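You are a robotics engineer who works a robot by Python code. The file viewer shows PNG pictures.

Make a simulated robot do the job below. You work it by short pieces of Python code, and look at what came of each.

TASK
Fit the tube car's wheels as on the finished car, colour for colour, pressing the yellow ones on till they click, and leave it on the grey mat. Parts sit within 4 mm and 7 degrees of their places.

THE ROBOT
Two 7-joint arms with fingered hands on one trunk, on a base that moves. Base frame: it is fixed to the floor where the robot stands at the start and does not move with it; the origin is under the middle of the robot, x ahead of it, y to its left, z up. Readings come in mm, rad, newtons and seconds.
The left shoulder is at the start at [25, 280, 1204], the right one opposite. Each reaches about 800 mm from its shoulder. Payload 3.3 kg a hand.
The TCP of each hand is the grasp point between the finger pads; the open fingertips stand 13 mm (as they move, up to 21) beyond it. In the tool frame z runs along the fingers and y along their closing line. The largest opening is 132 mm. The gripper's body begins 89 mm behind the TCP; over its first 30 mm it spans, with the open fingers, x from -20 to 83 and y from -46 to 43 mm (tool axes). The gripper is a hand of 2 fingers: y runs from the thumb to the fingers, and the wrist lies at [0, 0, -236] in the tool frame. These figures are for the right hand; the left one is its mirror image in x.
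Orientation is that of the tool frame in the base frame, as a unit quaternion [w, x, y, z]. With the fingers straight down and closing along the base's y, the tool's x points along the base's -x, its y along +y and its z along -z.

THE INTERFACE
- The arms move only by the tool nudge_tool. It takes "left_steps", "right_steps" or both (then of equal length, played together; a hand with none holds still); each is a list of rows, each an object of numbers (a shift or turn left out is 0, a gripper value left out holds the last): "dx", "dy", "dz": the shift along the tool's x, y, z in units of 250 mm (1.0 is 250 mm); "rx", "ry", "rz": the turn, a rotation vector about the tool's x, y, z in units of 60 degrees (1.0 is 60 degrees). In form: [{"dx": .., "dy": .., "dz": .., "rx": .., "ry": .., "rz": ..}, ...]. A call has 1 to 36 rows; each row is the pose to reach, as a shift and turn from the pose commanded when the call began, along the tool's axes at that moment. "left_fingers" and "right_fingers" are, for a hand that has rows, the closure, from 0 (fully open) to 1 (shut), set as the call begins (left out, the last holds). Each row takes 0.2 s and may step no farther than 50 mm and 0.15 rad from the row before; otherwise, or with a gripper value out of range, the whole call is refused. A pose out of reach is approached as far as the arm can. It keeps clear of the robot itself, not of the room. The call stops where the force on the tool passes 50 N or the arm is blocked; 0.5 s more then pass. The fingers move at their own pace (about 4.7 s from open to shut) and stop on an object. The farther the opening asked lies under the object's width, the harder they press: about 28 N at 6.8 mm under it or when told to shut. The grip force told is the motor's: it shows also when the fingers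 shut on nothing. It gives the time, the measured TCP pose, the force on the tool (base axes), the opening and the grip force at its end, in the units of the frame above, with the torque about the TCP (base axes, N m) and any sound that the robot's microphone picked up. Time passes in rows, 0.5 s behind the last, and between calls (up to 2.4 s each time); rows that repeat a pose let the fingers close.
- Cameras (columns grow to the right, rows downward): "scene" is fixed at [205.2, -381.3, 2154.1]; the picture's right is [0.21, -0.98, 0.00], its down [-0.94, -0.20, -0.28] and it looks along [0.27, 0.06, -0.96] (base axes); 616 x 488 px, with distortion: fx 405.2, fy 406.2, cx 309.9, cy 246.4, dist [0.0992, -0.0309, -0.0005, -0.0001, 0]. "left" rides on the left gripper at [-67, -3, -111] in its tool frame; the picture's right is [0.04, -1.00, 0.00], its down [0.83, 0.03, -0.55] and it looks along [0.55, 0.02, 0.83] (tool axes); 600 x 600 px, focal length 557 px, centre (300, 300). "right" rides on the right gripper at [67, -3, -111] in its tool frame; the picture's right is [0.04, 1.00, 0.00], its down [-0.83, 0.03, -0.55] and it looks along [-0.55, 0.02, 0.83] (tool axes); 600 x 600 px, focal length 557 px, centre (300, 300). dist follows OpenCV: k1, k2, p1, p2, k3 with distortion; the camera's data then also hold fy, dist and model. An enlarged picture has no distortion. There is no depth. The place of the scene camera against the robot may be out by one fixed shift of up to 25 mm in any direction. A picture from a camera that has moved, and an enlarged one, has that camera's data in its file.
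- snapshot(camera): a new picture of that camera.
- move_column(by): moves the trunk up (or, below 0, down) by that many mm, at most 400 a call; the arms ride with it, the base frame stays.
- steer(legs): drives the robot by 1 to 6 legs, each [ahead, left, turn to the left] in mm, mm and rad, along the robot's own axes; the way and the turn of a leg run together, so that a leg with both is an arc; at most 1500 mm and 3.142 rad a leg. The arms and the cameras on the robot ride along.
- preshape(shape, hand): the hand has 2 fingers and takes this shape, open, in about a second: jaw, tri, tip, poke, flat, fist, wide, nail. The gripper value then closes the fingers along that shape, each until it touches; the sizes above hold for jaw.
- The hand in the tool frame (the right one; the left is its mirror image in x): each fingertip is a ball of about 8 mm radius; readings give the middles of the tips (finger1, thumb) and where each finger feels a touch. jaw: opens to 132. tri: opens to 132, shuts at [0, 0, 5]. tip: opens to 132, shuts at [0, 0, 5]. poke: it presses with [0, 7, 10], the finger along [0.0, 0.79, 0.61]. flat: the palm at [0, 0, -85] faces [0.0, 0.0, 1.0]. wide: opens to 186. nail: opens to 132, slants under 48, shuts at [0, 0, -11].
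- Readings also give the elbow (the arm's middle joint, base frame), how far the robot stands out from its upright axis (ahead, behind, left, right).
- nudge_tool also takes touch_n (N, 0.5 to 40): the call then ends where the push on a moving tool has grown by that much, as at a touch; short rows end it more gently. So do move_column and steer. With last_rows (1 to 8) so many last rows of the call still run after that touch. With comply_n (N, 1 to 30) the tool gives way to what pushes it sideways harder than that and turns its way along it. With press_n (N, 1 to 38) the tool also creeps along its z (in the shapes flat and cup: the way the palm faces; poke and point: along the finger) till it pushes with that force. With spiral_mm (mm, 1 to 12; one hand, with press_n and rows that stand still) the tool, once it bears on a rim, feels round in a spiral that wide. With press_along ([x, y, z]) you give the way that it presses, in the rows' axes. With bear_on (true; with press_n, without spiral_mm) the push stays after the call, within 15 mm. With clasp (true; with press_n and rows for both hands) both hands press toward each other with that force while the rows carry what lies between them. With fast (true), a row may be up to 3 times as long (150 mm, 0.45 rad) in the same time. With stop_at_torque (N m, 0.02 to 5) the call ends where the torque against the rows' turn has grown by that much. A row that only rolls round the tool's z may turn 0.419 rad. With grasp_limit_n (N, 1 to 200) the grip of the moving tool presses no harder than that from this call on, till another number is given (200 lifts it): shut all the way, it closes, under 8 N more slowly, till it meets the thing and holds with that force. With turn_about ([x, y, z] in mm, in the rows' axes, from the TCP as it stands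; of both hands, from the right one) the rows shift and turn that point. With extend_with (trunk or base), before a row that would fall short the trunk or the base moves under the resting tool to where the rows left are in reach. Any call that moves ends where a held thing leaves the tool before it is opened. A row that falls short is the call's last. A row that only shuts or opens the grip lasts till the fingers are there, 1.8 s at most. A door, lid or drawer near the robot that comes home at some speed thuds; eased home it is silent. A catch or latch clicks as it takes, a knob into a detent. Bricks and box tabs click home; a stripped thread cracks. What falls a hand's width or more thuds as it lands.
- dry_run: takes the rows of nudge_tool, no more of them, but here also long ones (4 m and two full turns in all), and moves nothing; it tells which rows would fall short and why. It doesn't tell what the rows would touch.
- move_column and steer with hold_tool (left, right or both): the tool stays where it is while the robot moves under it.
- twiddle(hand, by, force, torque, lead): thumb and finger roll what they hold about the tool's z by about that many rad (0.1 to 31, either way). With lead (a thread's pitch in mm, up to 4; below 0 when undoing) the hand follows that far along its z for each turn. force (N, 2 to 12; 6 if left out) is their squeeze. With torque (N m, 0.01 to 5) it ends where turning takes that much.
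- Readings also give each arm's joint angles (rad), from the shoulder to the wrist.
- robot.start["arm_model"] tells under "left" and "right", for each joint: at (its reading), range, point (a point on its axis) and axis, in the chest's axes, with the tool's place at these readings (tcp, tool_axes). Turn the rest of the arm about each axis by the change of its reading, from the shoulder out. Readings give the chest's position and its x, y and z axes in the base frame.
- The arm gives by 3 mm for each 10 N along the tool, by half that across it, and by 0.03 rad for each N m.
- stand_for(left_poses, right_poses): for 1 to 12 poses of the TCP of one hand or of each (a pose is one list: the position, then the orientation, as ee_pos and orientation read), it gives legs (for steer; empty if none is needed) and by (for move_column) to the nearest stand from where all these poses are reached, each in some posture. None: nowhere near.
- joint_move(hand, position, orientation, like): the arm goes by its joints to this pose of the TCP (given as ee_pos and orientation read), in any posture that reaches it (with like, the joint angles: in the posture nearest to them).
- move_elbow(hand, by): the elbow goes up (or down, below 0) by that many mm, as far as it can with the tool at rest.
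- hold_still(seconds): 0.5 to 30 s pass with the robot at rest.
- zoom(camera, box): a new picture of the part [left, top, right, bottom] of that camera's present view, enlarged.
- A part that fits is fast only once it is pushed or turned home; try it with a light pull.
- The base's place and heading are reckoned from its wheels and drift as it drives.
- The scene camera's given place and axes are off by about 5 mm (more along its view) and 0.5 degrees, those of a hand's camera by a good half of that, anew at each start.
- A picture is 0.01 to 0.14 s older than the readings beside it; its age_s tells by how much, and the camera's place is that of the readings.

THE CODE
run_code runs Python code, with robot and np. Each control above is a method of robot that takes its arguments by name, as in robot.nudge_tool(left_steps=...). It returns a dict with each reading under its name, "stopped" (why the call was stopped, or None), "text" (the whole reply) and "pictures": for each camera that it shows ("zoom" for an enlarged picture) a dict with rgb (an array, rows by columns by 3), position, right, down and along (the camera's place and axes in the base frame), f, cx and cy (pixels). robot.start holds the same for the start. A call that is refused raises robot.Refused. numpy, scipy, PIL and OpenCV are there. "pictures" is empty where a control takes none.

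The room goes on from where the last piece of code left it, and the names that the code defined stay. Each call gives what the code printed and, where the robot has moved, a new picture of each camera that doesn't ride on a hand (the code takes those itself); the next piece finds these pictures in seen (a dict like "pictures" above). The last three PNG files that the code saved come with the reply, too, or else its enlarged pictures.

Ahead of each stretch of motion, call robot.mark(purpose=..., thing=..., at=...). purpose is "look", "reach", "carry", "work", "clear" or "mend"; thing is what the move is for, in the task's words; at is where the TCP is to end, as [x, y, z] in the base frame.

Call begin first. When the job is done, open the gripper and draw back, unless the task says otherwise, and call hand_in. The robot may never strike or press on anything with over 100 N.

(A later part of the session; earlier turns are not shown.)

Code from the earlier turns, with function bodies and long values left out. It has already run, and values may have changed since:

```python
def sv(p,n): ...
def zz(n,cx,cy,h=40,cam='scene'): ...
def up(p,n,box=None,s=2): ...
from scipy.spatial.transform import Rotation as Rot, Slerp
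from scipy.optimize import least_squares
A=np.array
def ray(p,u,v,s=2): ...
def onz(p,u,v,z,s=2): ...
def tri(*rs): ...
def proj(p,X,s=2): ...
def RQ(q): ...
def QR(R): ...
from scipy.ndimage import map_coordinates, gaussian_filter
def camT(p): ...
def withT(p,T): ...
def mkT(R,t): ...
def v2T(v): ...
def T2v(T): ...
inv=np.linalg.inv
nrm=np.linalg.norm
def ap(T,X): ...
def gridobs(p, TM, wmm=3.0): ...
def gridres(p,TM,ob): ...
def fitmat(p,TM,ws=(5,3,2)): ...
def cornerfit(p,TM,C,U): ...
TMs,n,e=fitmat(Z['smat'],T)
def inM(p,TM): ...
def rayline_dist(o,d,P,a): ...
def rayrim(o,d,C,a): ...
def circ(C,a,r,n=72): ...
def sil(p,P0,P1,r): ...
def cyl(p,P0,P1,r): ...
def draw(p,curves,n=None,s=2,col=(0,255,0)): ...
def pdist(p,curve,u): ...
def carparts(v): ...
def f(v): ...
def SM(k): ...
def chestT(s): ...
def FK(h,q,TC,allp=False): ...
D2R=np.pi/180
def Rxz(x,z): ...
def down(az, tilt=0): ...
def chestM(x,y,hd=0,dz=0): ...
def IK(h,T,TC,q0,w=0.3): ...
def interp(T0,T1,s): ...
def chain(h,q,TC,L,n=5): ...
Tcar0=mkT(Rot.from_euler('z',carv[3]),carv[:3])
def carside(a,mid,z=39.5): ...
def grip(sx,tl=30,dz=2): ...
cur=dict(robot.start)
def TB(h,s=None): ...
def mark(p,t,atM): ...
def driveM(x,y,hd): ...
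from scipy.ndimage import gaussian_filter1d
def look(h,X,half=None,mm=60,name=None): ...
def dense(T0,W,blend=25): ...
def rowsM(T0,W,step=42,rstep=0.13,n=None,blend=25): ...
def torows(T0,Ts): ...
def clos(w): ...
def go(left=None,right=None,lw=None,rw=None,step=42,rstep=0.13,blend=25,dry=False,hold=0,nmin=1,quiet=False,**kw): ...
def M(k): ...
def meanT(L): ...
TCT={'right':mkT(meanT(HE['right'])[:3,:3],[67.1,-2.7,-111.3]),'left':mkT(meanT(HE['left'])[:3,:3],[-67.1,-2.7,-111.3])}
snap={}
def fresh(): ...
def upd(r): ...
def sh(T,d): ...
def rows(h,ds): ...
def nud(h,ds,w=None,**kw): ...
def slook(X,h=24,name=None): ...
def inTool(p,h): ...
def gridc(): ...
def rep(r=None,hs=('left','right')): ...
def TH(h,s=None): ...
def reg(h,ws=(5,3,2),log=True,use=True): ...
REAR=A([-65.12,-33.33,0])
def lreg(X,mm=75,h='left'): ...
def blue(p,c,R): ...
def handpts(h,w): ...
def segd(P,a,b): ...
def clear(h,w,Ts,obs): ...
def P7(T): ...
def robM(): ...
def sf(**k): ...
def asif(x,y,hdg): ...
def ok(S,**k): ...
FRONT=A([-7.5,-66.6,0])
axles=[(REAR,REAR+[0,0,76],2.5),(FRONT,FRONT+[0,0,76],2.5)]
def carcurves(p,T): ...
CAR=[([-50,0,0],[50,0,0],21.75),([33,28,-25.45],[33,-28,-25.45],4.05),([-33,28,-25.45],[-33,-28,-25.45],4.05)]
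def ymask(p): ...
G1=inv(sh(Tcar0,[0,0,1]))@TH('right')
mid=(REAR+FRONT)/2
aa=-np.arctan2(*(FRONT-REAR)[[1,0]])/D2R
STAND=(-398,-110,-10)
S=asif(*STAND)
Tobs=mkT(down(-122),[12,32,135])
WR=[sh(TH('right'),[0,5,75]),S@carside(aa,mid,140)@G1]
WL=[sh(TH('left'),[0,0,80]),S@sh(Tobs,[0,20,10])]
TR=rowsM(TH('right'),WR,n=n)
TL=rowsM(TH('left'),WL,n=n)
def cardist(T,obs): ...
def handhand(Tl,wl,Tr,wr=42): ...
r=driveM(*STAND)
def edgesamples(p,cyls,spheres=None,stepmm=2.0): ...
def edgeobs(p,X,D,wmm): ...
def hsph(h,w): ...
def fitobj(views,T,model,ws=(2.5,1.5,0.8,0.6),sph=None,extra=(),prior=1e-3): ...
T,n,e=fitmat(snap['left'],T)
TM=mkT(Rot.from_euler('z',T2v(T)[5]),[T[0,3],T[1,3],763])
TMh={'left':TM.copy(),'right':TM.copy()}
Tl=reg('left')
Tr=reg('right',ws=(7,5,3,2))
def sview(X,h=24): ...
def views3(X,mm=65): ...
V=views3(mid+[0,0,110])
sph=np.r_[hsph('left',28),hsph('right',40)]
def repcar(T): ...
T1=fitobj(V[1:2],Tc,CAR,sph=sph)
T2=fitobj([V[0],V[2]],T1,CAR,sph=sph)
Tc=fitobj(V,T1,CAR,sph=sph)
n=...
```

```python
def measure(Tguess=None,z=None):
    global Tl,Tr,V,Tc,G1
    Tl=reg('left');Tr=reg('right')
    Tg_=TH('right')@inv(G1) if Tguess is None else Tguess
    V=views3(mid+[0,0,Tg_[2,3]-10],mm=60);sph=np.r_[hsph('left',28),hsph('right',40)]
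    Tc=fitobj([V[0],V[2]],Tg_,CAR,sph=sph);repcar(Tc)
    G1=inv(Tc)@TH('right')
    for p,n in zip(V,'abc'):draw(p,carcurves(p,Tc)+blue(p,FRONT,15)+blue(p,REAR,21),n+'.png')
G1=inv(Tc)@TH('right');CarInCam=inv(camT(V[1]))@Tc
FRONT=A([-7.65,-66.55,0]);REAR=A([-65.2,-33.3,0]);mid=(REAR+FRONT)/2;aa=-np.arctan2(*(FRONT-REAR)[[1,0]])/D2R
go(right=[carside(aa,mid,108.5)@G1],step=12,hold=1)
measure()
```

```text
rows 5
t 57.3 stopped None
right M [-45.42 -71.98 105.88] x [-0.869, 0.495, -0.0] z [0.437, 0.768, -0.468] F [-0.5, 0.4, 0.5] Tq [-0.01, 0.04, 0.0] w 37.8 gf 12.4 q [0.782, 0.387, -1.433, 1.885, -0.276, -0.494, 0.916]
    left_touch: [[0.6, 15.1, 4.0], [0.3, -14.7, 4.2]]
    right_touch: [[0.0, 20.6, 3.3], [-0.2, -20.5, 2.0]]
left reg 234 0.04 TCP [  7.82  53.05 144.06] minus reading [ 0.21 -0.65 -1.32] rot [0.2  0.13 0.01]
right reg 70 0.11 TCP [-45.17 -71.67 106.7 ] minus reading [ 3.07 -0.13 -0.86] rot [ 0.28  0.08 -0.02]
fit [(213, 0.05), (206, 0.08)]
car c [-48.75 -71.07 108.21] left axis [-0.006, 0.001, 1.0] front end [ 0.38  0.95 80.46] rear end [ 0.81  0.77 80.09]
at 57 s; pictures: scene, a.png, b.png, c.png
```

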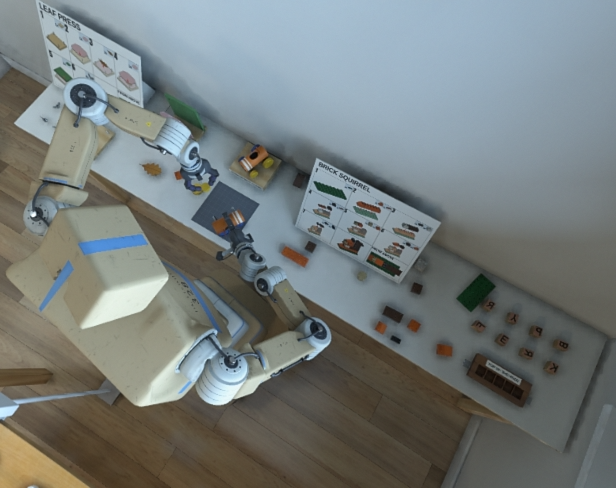

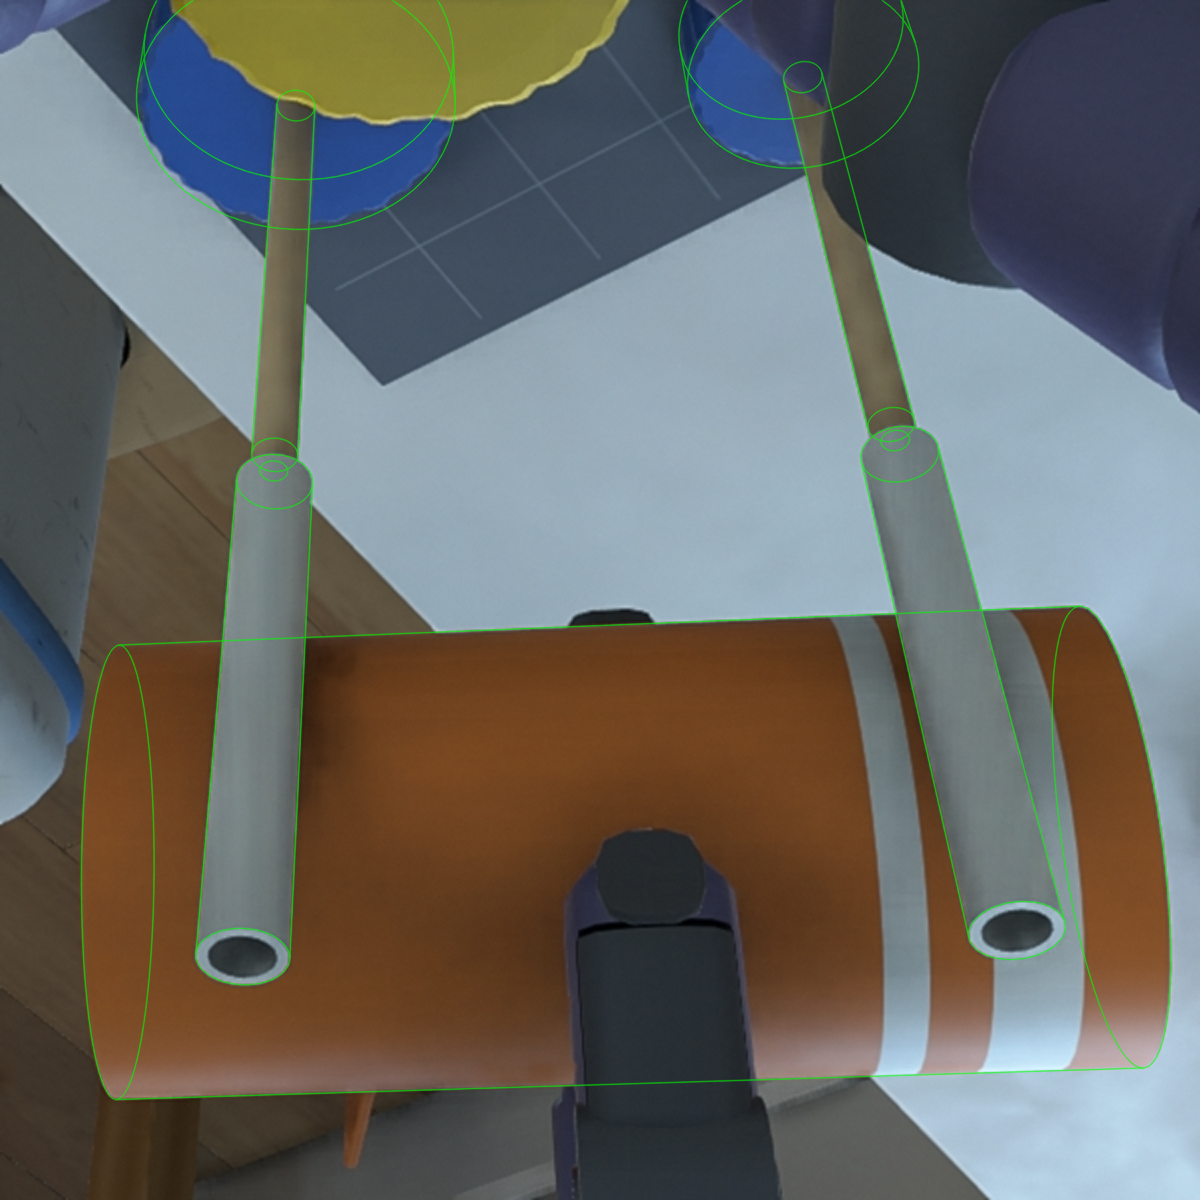

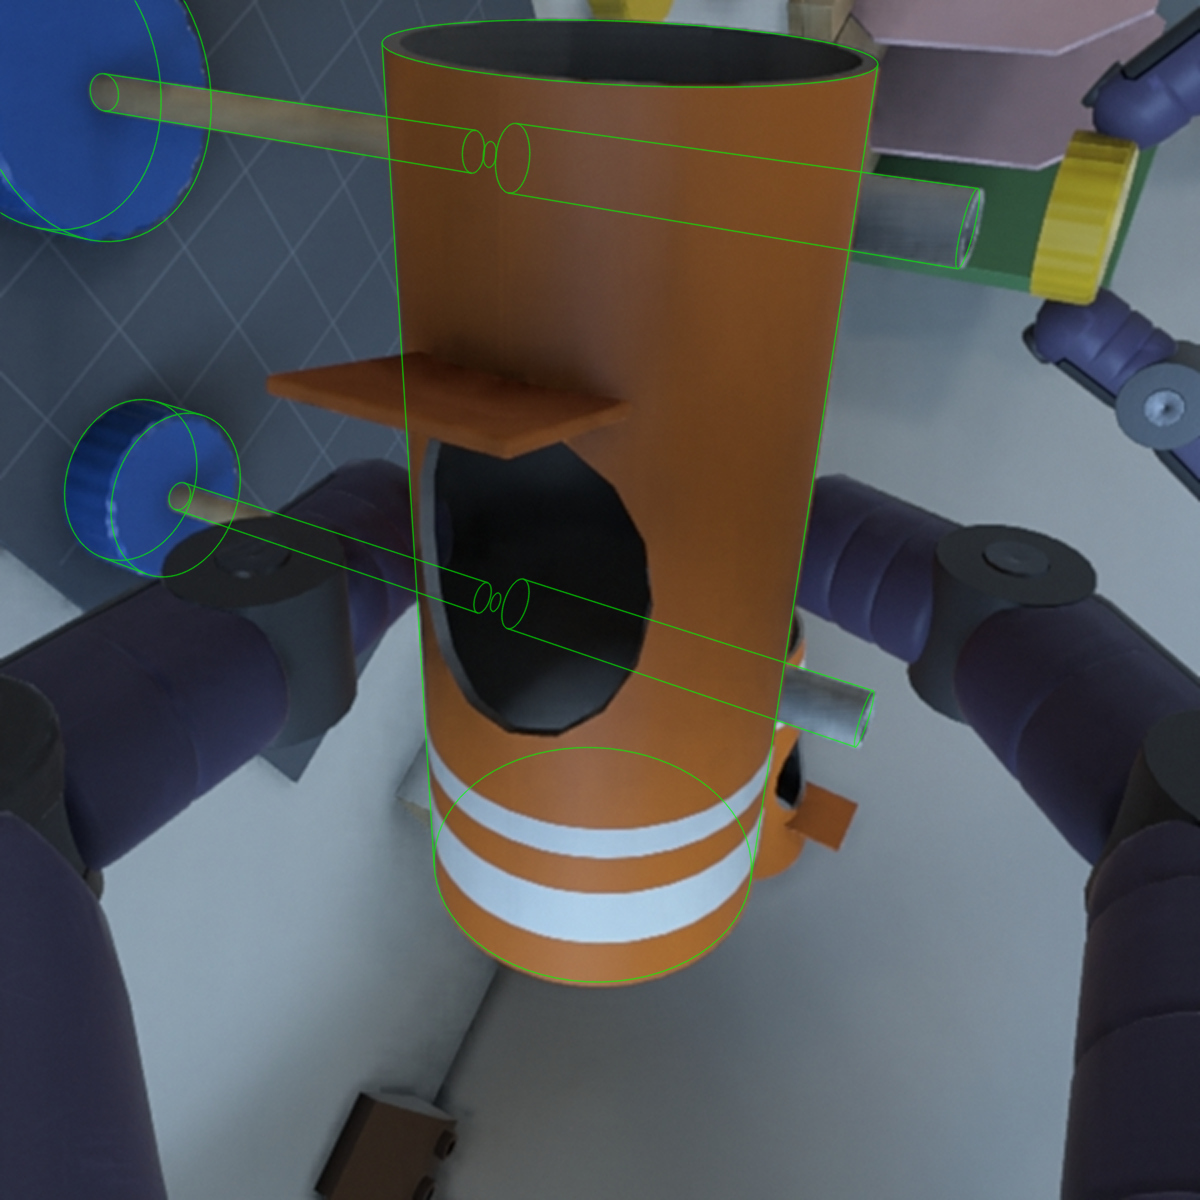

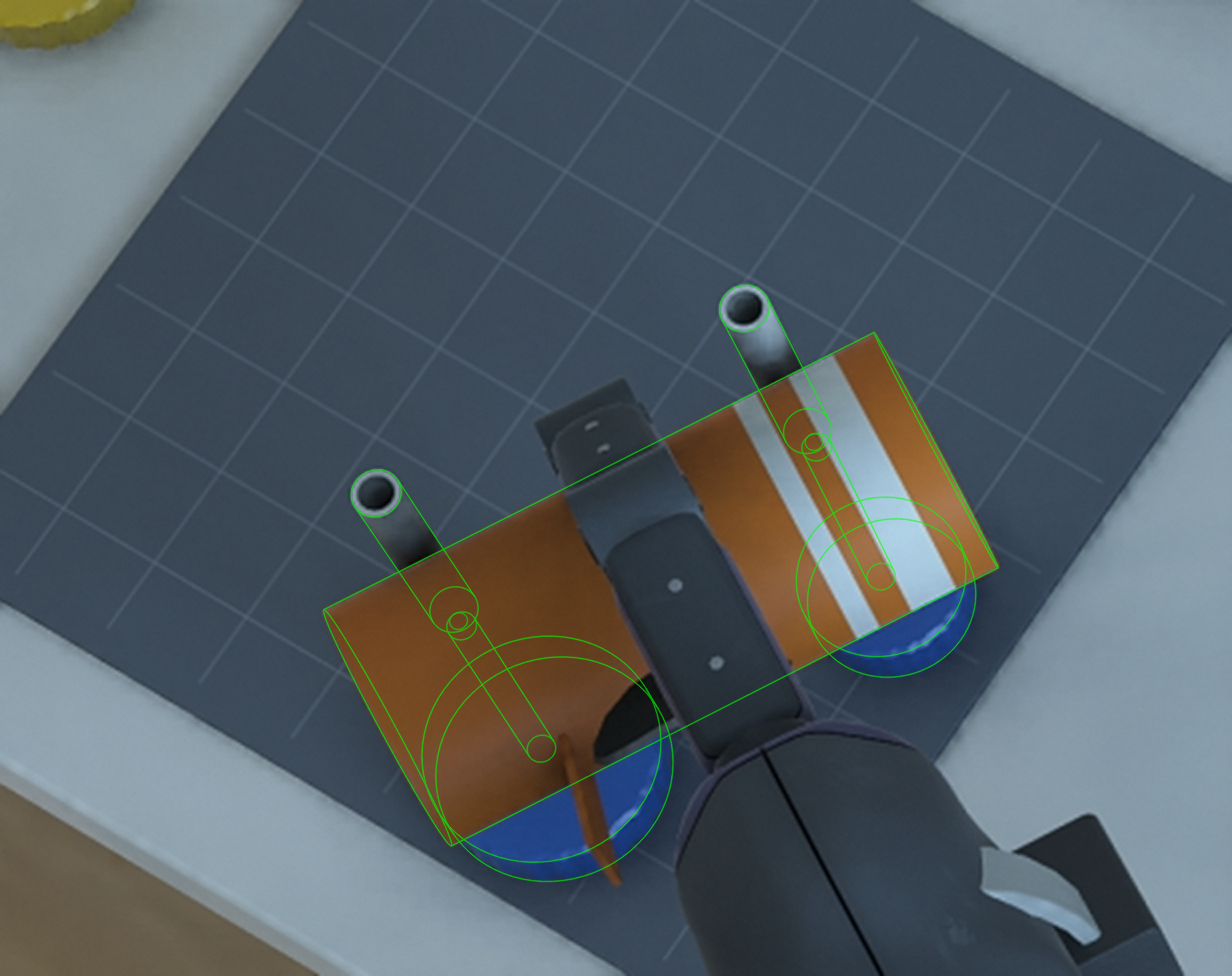

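```python
mark('work','tube car onto the blue wheels\' axles',(carside(aa,mid,39)@G1)[:3,3])
r=nud('right',[[-0.6,-0.85,-z] for z in (0.5,1.5,2.5,3.5,4.5,6,8,10)],touch_n=2)
measure()
```

```text
t 59.2 stopped None
right M [-45.51 -73.29  97.71] x [-0.87, 0.493, -0.001] z [0.436, 0.768, -0.468] F [-0.6, 0.3, 0.6] Tq [-0.02, 0.0, -0.01] w 37.8 gf 12.1 q [0.763, 0.393, -1.44, 1.864, -0.253, -0.473, 0.887]
    left_touch: [[1.9, 15.1, 4.5], [1.2, -14.2, 3.4]]
    right_touch: [[-0.5, 21.8, 2.6], [0.9, -20.9, 2.6]]
left reg 233 0.04 TCP [  7.79  53.01 144.1 ] minus reading [ 0.27 -0.66 -1.28] rot [0.2  0.13 0.02]
right reg 55 0.11 TCP [-46.47 -73.61  97.24] minus reading [ 2.11 -0.44 -1.33] rot [ 0.13 -0.03 -0.28]
fit [(220, 0.05), (207, 0.08)]
car c [-49.73 -73.47  98.72] left axis [-0.007, 0.001, 1.0] front end [-0.59 -1.43 70.99] rear end [-0.17 -1.64 70.59]
at 59 s; pictures: scene, a.png, b.png, c.png
```

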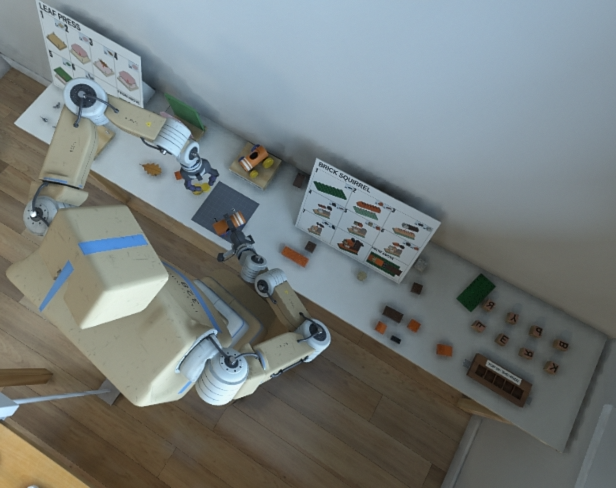

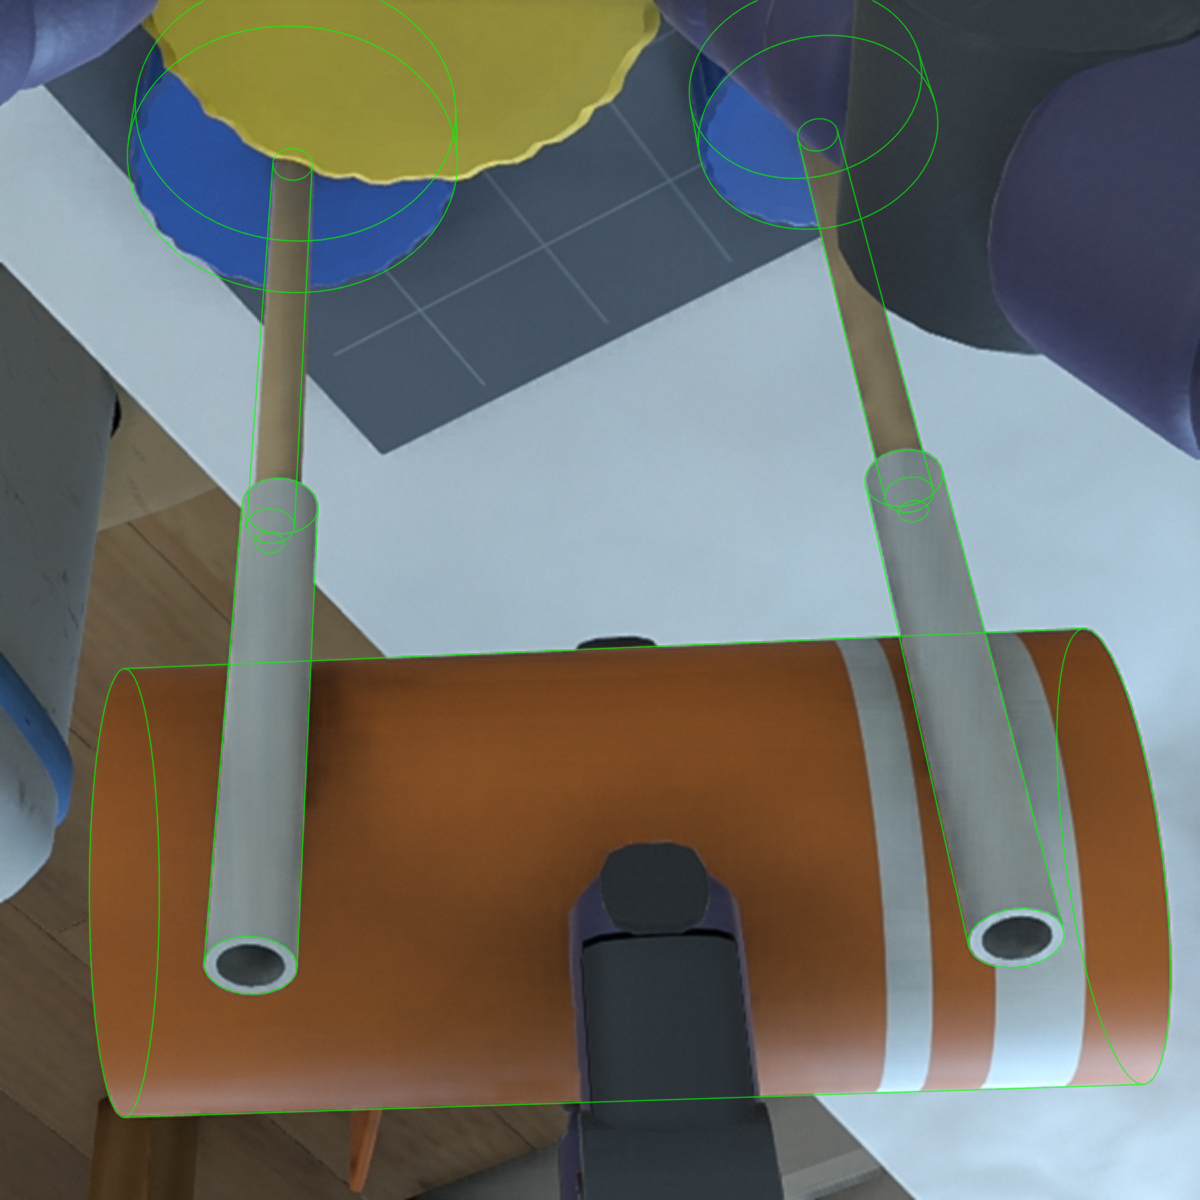

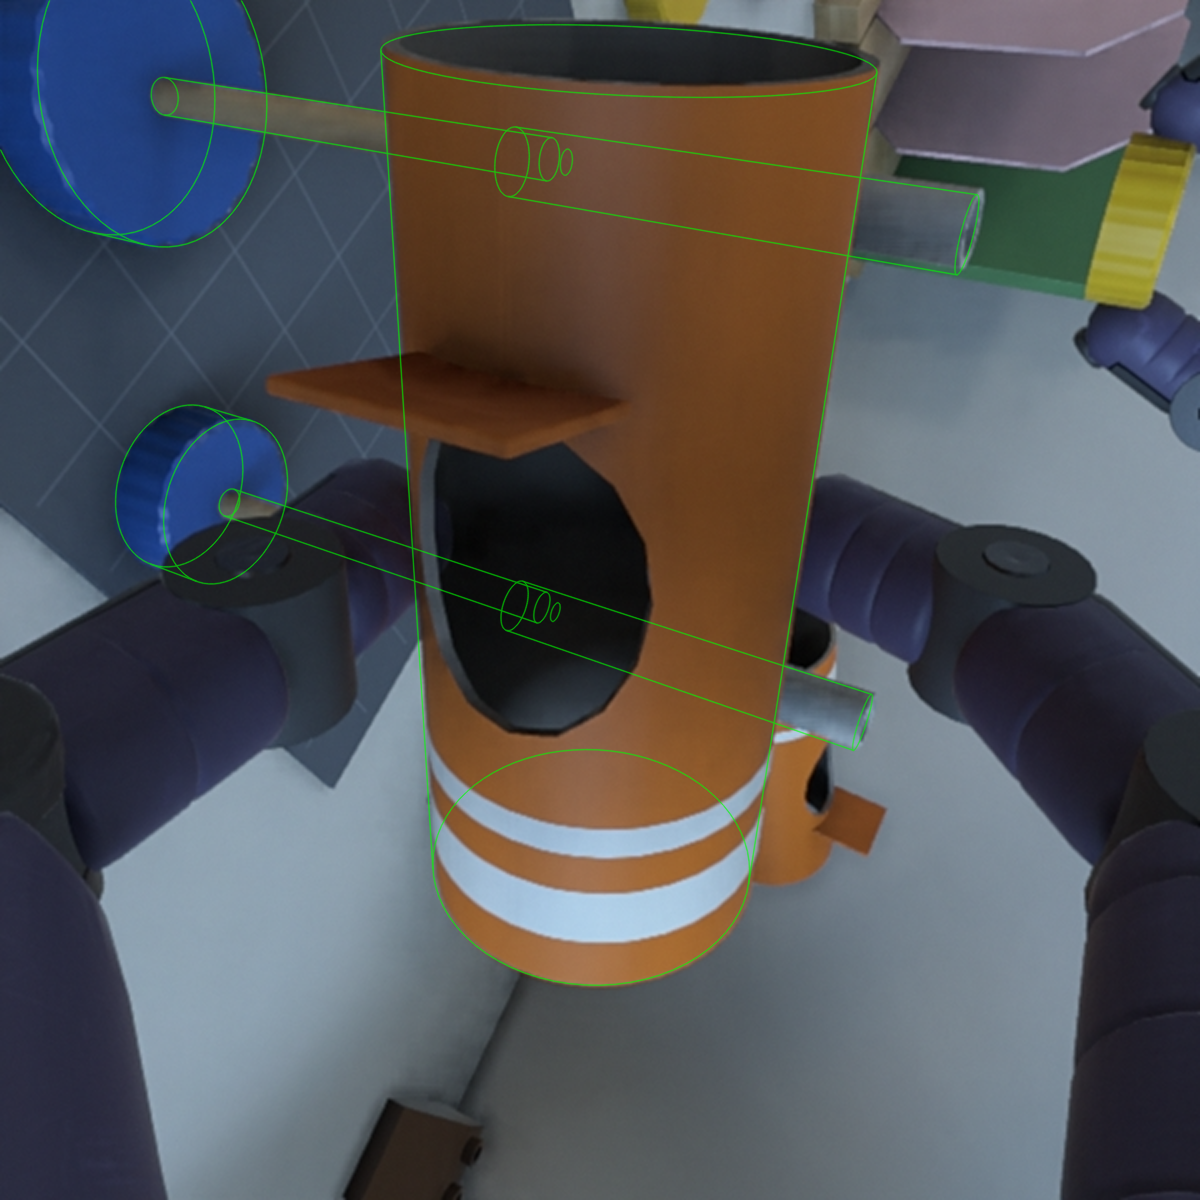

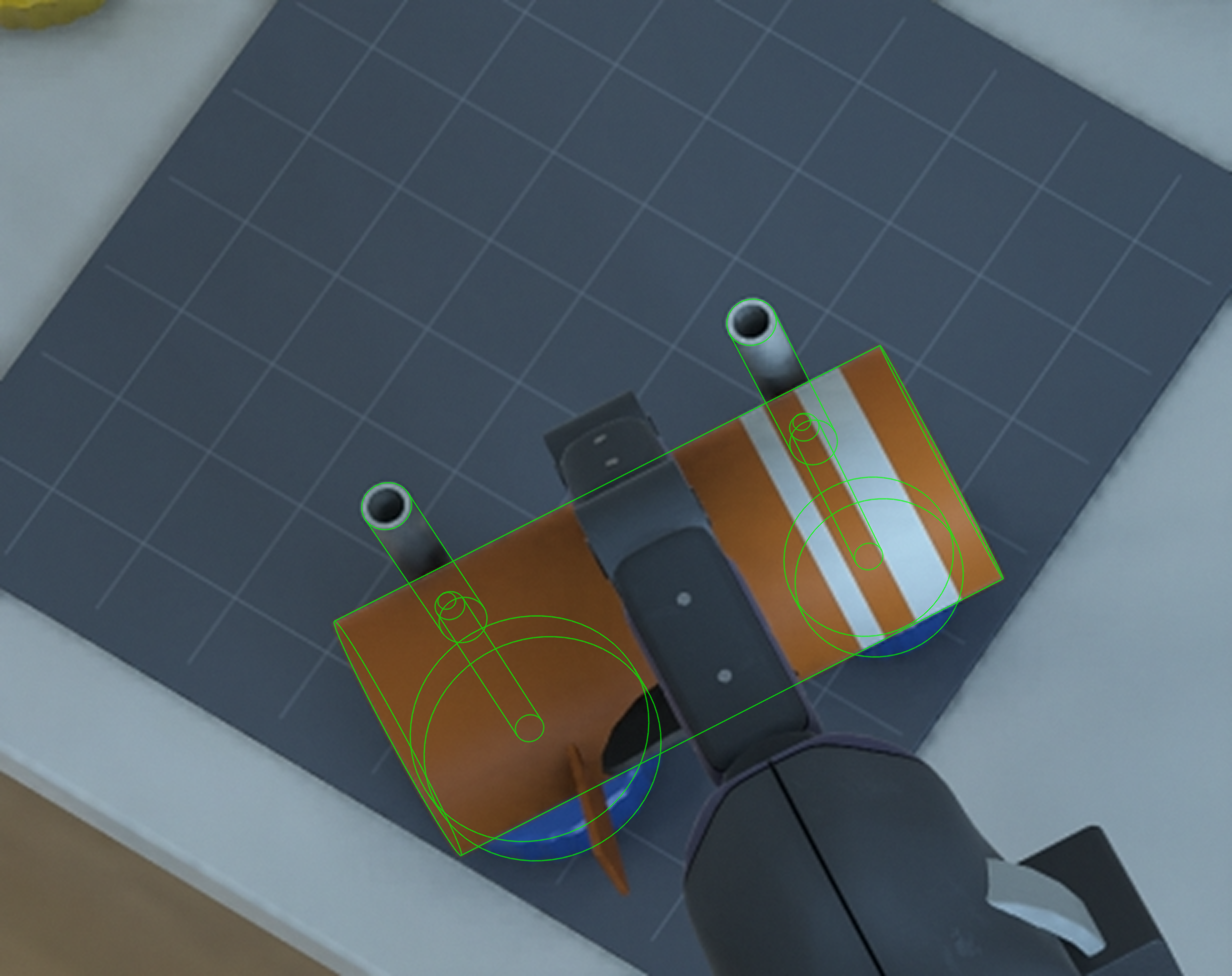

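```python
zs=[2,5,9,13,17.5,22,27,32,37,42,47,51,54.5,57,58.5,59.4,60.2,61]
r=nud('right',[[0.25,1.0,-z] for z in zs],touch_n=2.5)
def measure(use_r=True):
    global Tl,Tr,V,Tc,G1
    Tl=reg('left')
    try: Tr=reg('right',use=False)
    except Exception as e: Tr=TMh['right']
    Tg_=TH('right')@inv(G1)
    V=views3(mid+[0,0,Tg_[2,3]+10],mm=60);sph=np.r_[hsph('left',28),hsph('right',40)]
    Tc=fitobj([V[0],V[2]],Tg_,CAR,sph=sph);repcar(Tc)
    G1=inv(Tc)@TH('right')
    for p,n in zip(V,'abc'):draw(p,carcurves(p,Tc)+blue(p,FRONT,15)+blue(p,REAR,21),n+'.png')
measure()
```

```text
t 63.8 stopped stopped in row 18 (right hand): the force on the tool changed by as much as was asked; the commanded pose now lies on the row's line, as far along as the tool got
right M [-45.86 -71.93  37.06] x [-0.869, 0.494, 0.006] z [0.433, 0.767, -0.474] F [-0.1, -0.4, 1.5] Tq [0.04, -0.02, 0.03] w 38.3 gf 11.9 q [0.668, 0.349, -1.478, 1.663, -0.147, -0.33, 0.745]
    left_touch: [[0.9, 15.2, 5.6], [1.3, -14.0, 4.1]]
    right_touch: [[-0.2, 21.5, 3.3], [-0.1, -21.8, 2.2]]
left reg 224 0.03 TCP [  7.78  53.12 144.03] minus reading [ 0.3  -0.63 -1.35] rot [0.18 0.13 0.02]
right reg 5 0.0 TCP [-45.61 -72.44  36.56] minus reading [ 2.35 -0.95 -1.83] rot [ 0.29  0.12 -0.13]
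fit [(169, 0.05), (207, 0.08)]
car c [-49.6  -72.16  38.87] left axis [-0.003, -0.006, 1.0] front end [-0.58  0.17 11.01] rear end [-0.24 -0.17 11.08]
at 64 s; pictures: scene, a.png, b.png, c.png
```

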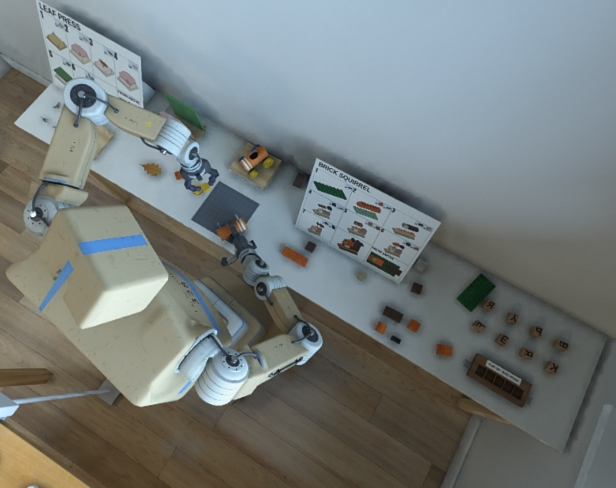

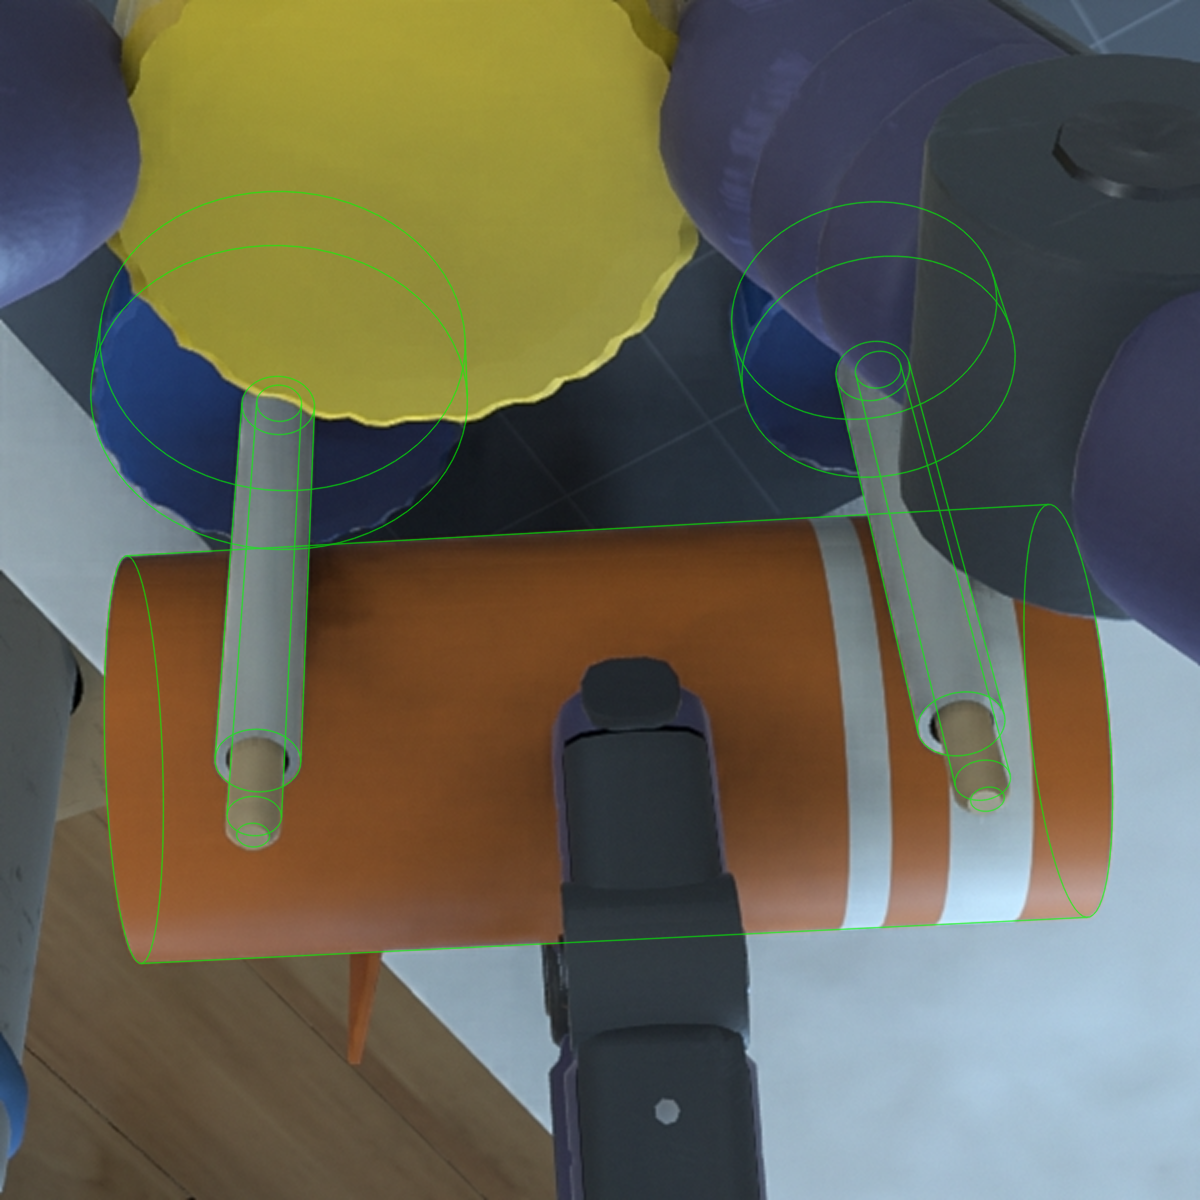

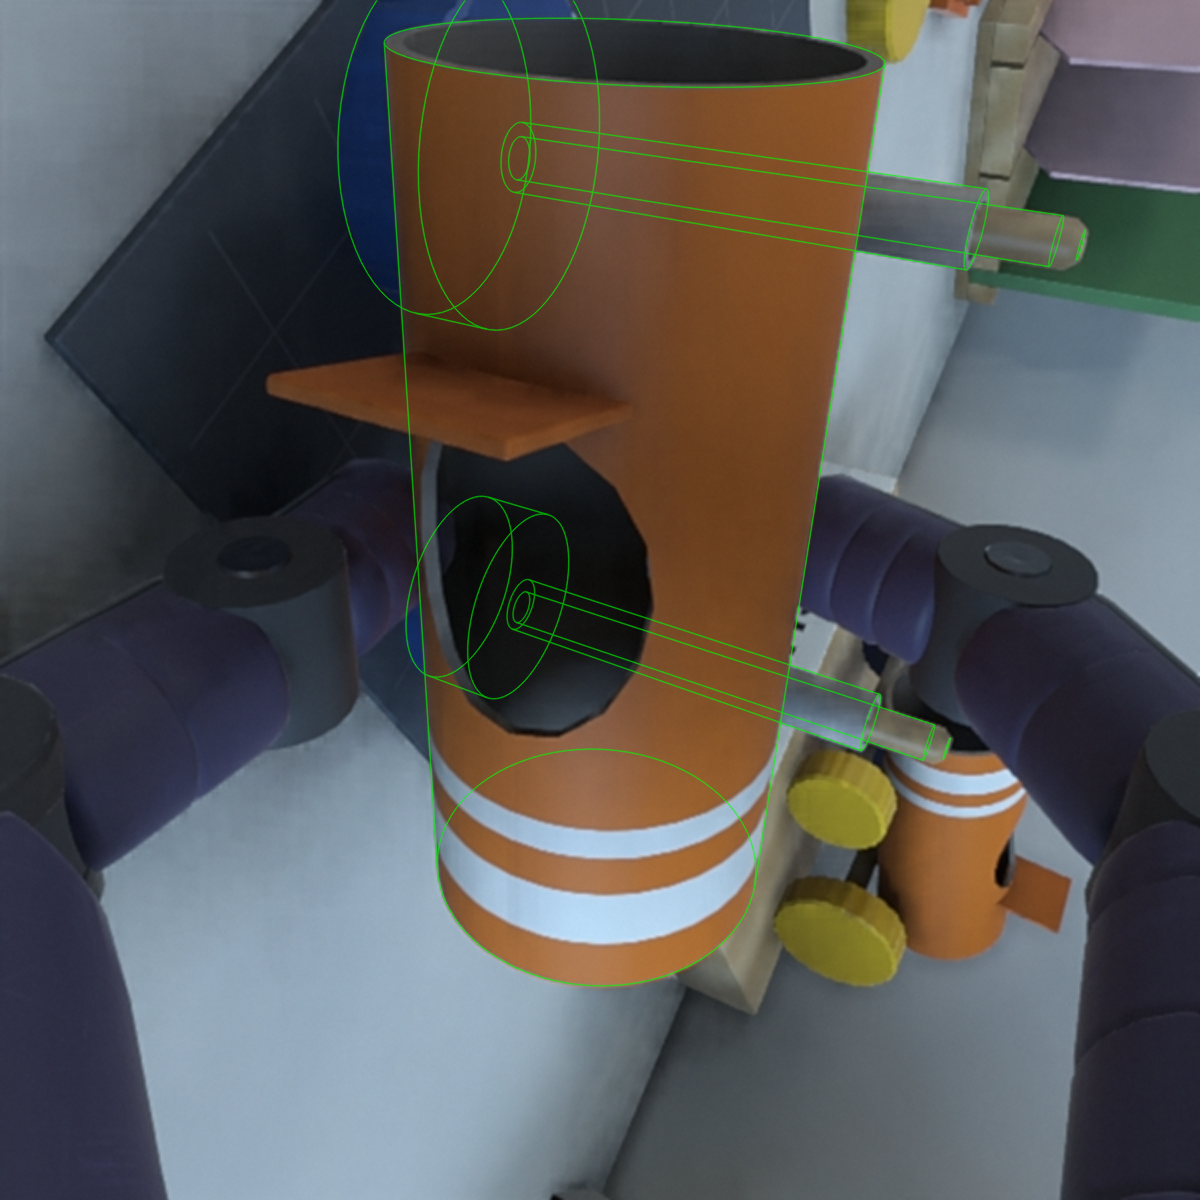

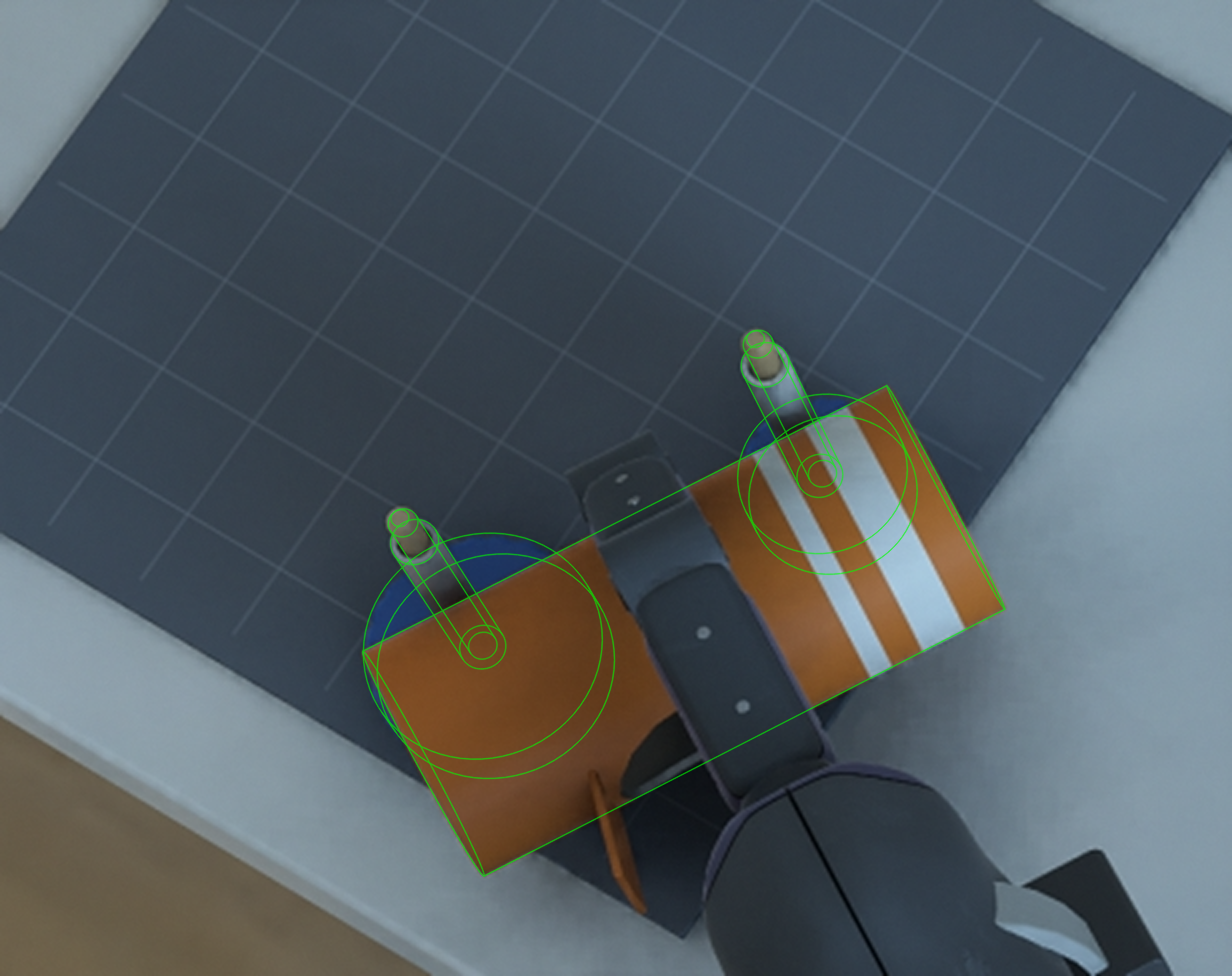

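```python
def WH(R): return [([0,0,0.25],[0,0,10.75],R-0.3)]
def wcurves(p,T,R): return cyl(p,ap(T,[0,0,0.25]),ap(T,[0,0,10.75]),R-0.3)+[circ(T[:3,3],T[:3,2],2.5)]
T=TH('left');Tw=mkT(np.eye(3),ap(T,[1.5,-1,11.8]))
Vw=[inM(look('left',Tw[:3,3]+[0,0,5],mm=25),Tl),sview(Tw[:3,3],16)]
Tw=fitobj(Vw,Tw,WH(15),sph=None);print(Tw[:3,3],Tw[:3,2].round(3).tolist());GW=inv(T)@Tw;print(GW[:3,3])
draw(Vw[0],wcurves(Vw[0],Tw,15),'a.png');draw(Vw[1],wcurves(Vw[1],Tw,15),'b.png');
```

```text
fit [(46, 0.15), (47, 0.12)]
[  7.73  50.86 132.54] [-0.004, 0.031, 1.0]
[ 1.93 -1.19 11.49]
at 64 s; pictures: a.png, b.png
```

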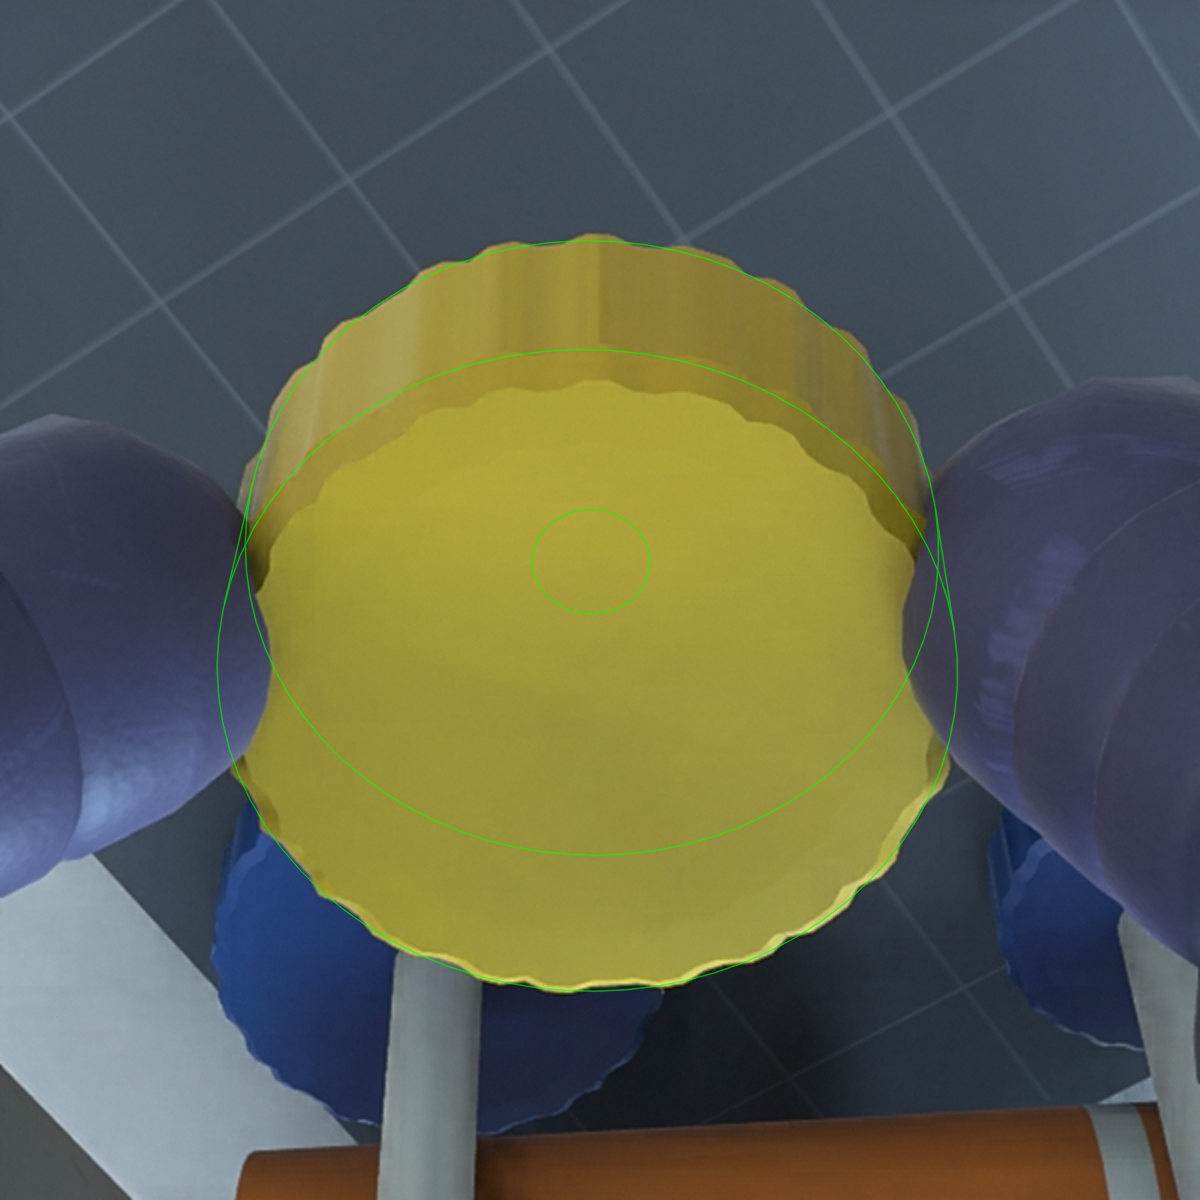

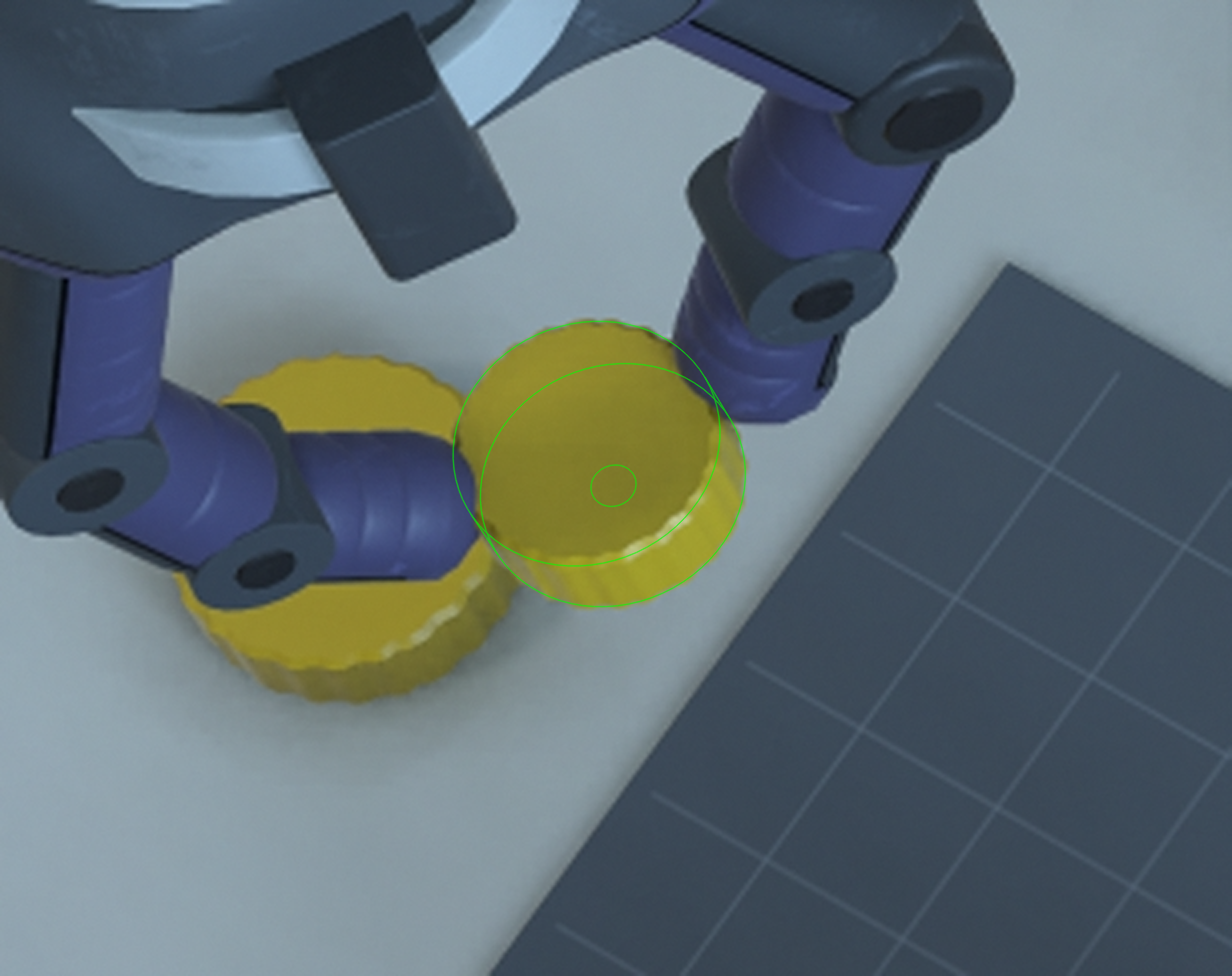

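```python
gw=A([1.85,-1.2,11.5])
def over(X,z,az): R=down(az);return mkT(R,A(X)*[1,1,0]+[0,0,z]-R@gw)
mark('carry','small yellow wheel',over(FRONT,81.5,-165)[:3,3])
WL=[over(FRONT,112,-165),over(FRONT,81.5,-165)]
print(A([handhand(T,30,TH('right')) for T in rowsM(TH('left'),WL,step=30)]).round())
go(left=WL,step=30,hold=1)
def wmeasure(X,R,zoom=28):
    global Tl,Vw,Tw
    Tl=reg('left');T=inv(Tl)@camT(snap['left'])@inv(TCT['left'])
    Tw=mkT(T[:3,:3]@np.diag([1,-1,-1]),ap(T,gw));print('by left cam',Tw[:3,3]-X,Tw[:3,2].round(3).tolist())
    pr_=look('right',X+[0,0,78],mm=zoom);pr_=withT(pr_,TRcam)
    Vw=[inM(snap['left'],Tl),pr_,sview(X+[0,0,80],16)]
    for p,n in zip(Vw,'abc'):draw(p,wcurves(p,Tw,R)+blue(p,X,R)+carcurves(p,Tc)[4:],n+'.png')
TRcam=camT(V[1])
wmeasure(FRONT,15)
```

```text
[112.  98.  81.  65.  52.  41.  33.  22.  18.]
rows 9
t 65.9 stopped None
left M [ -7.31 -65.78  91.35] x [-0.965, -0.262, -0.0] z [-0.001, 0.003, -1.0] F [-0.1, 0.6, 0.4] Tq [0.0, 0.0, -0.01] w 25.8 gf 11.7 q [1.792, 0.098, -2.058, 1.635, -1.094, 0.166, -1.175]
    left_touch: [[0.7, 15.5, 4.5], [1.1, -13.2, 3.9]]
    right_touch: [[-0.4, 21.0, 3.0], [-0.5, -20.9, 1.1]]
left reg 131 0.04 TCP [ -6.1  -64.09  92.48] minus reading [ 1.5   1.06 -0.22] rot [ 0.27  0.06 -0.01]
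by left cam [ 0.06  0.9  80.97] [0.002, -0.007, 1.0]
at 66 s; pictures: scene, a.png, b.png, c.png
```

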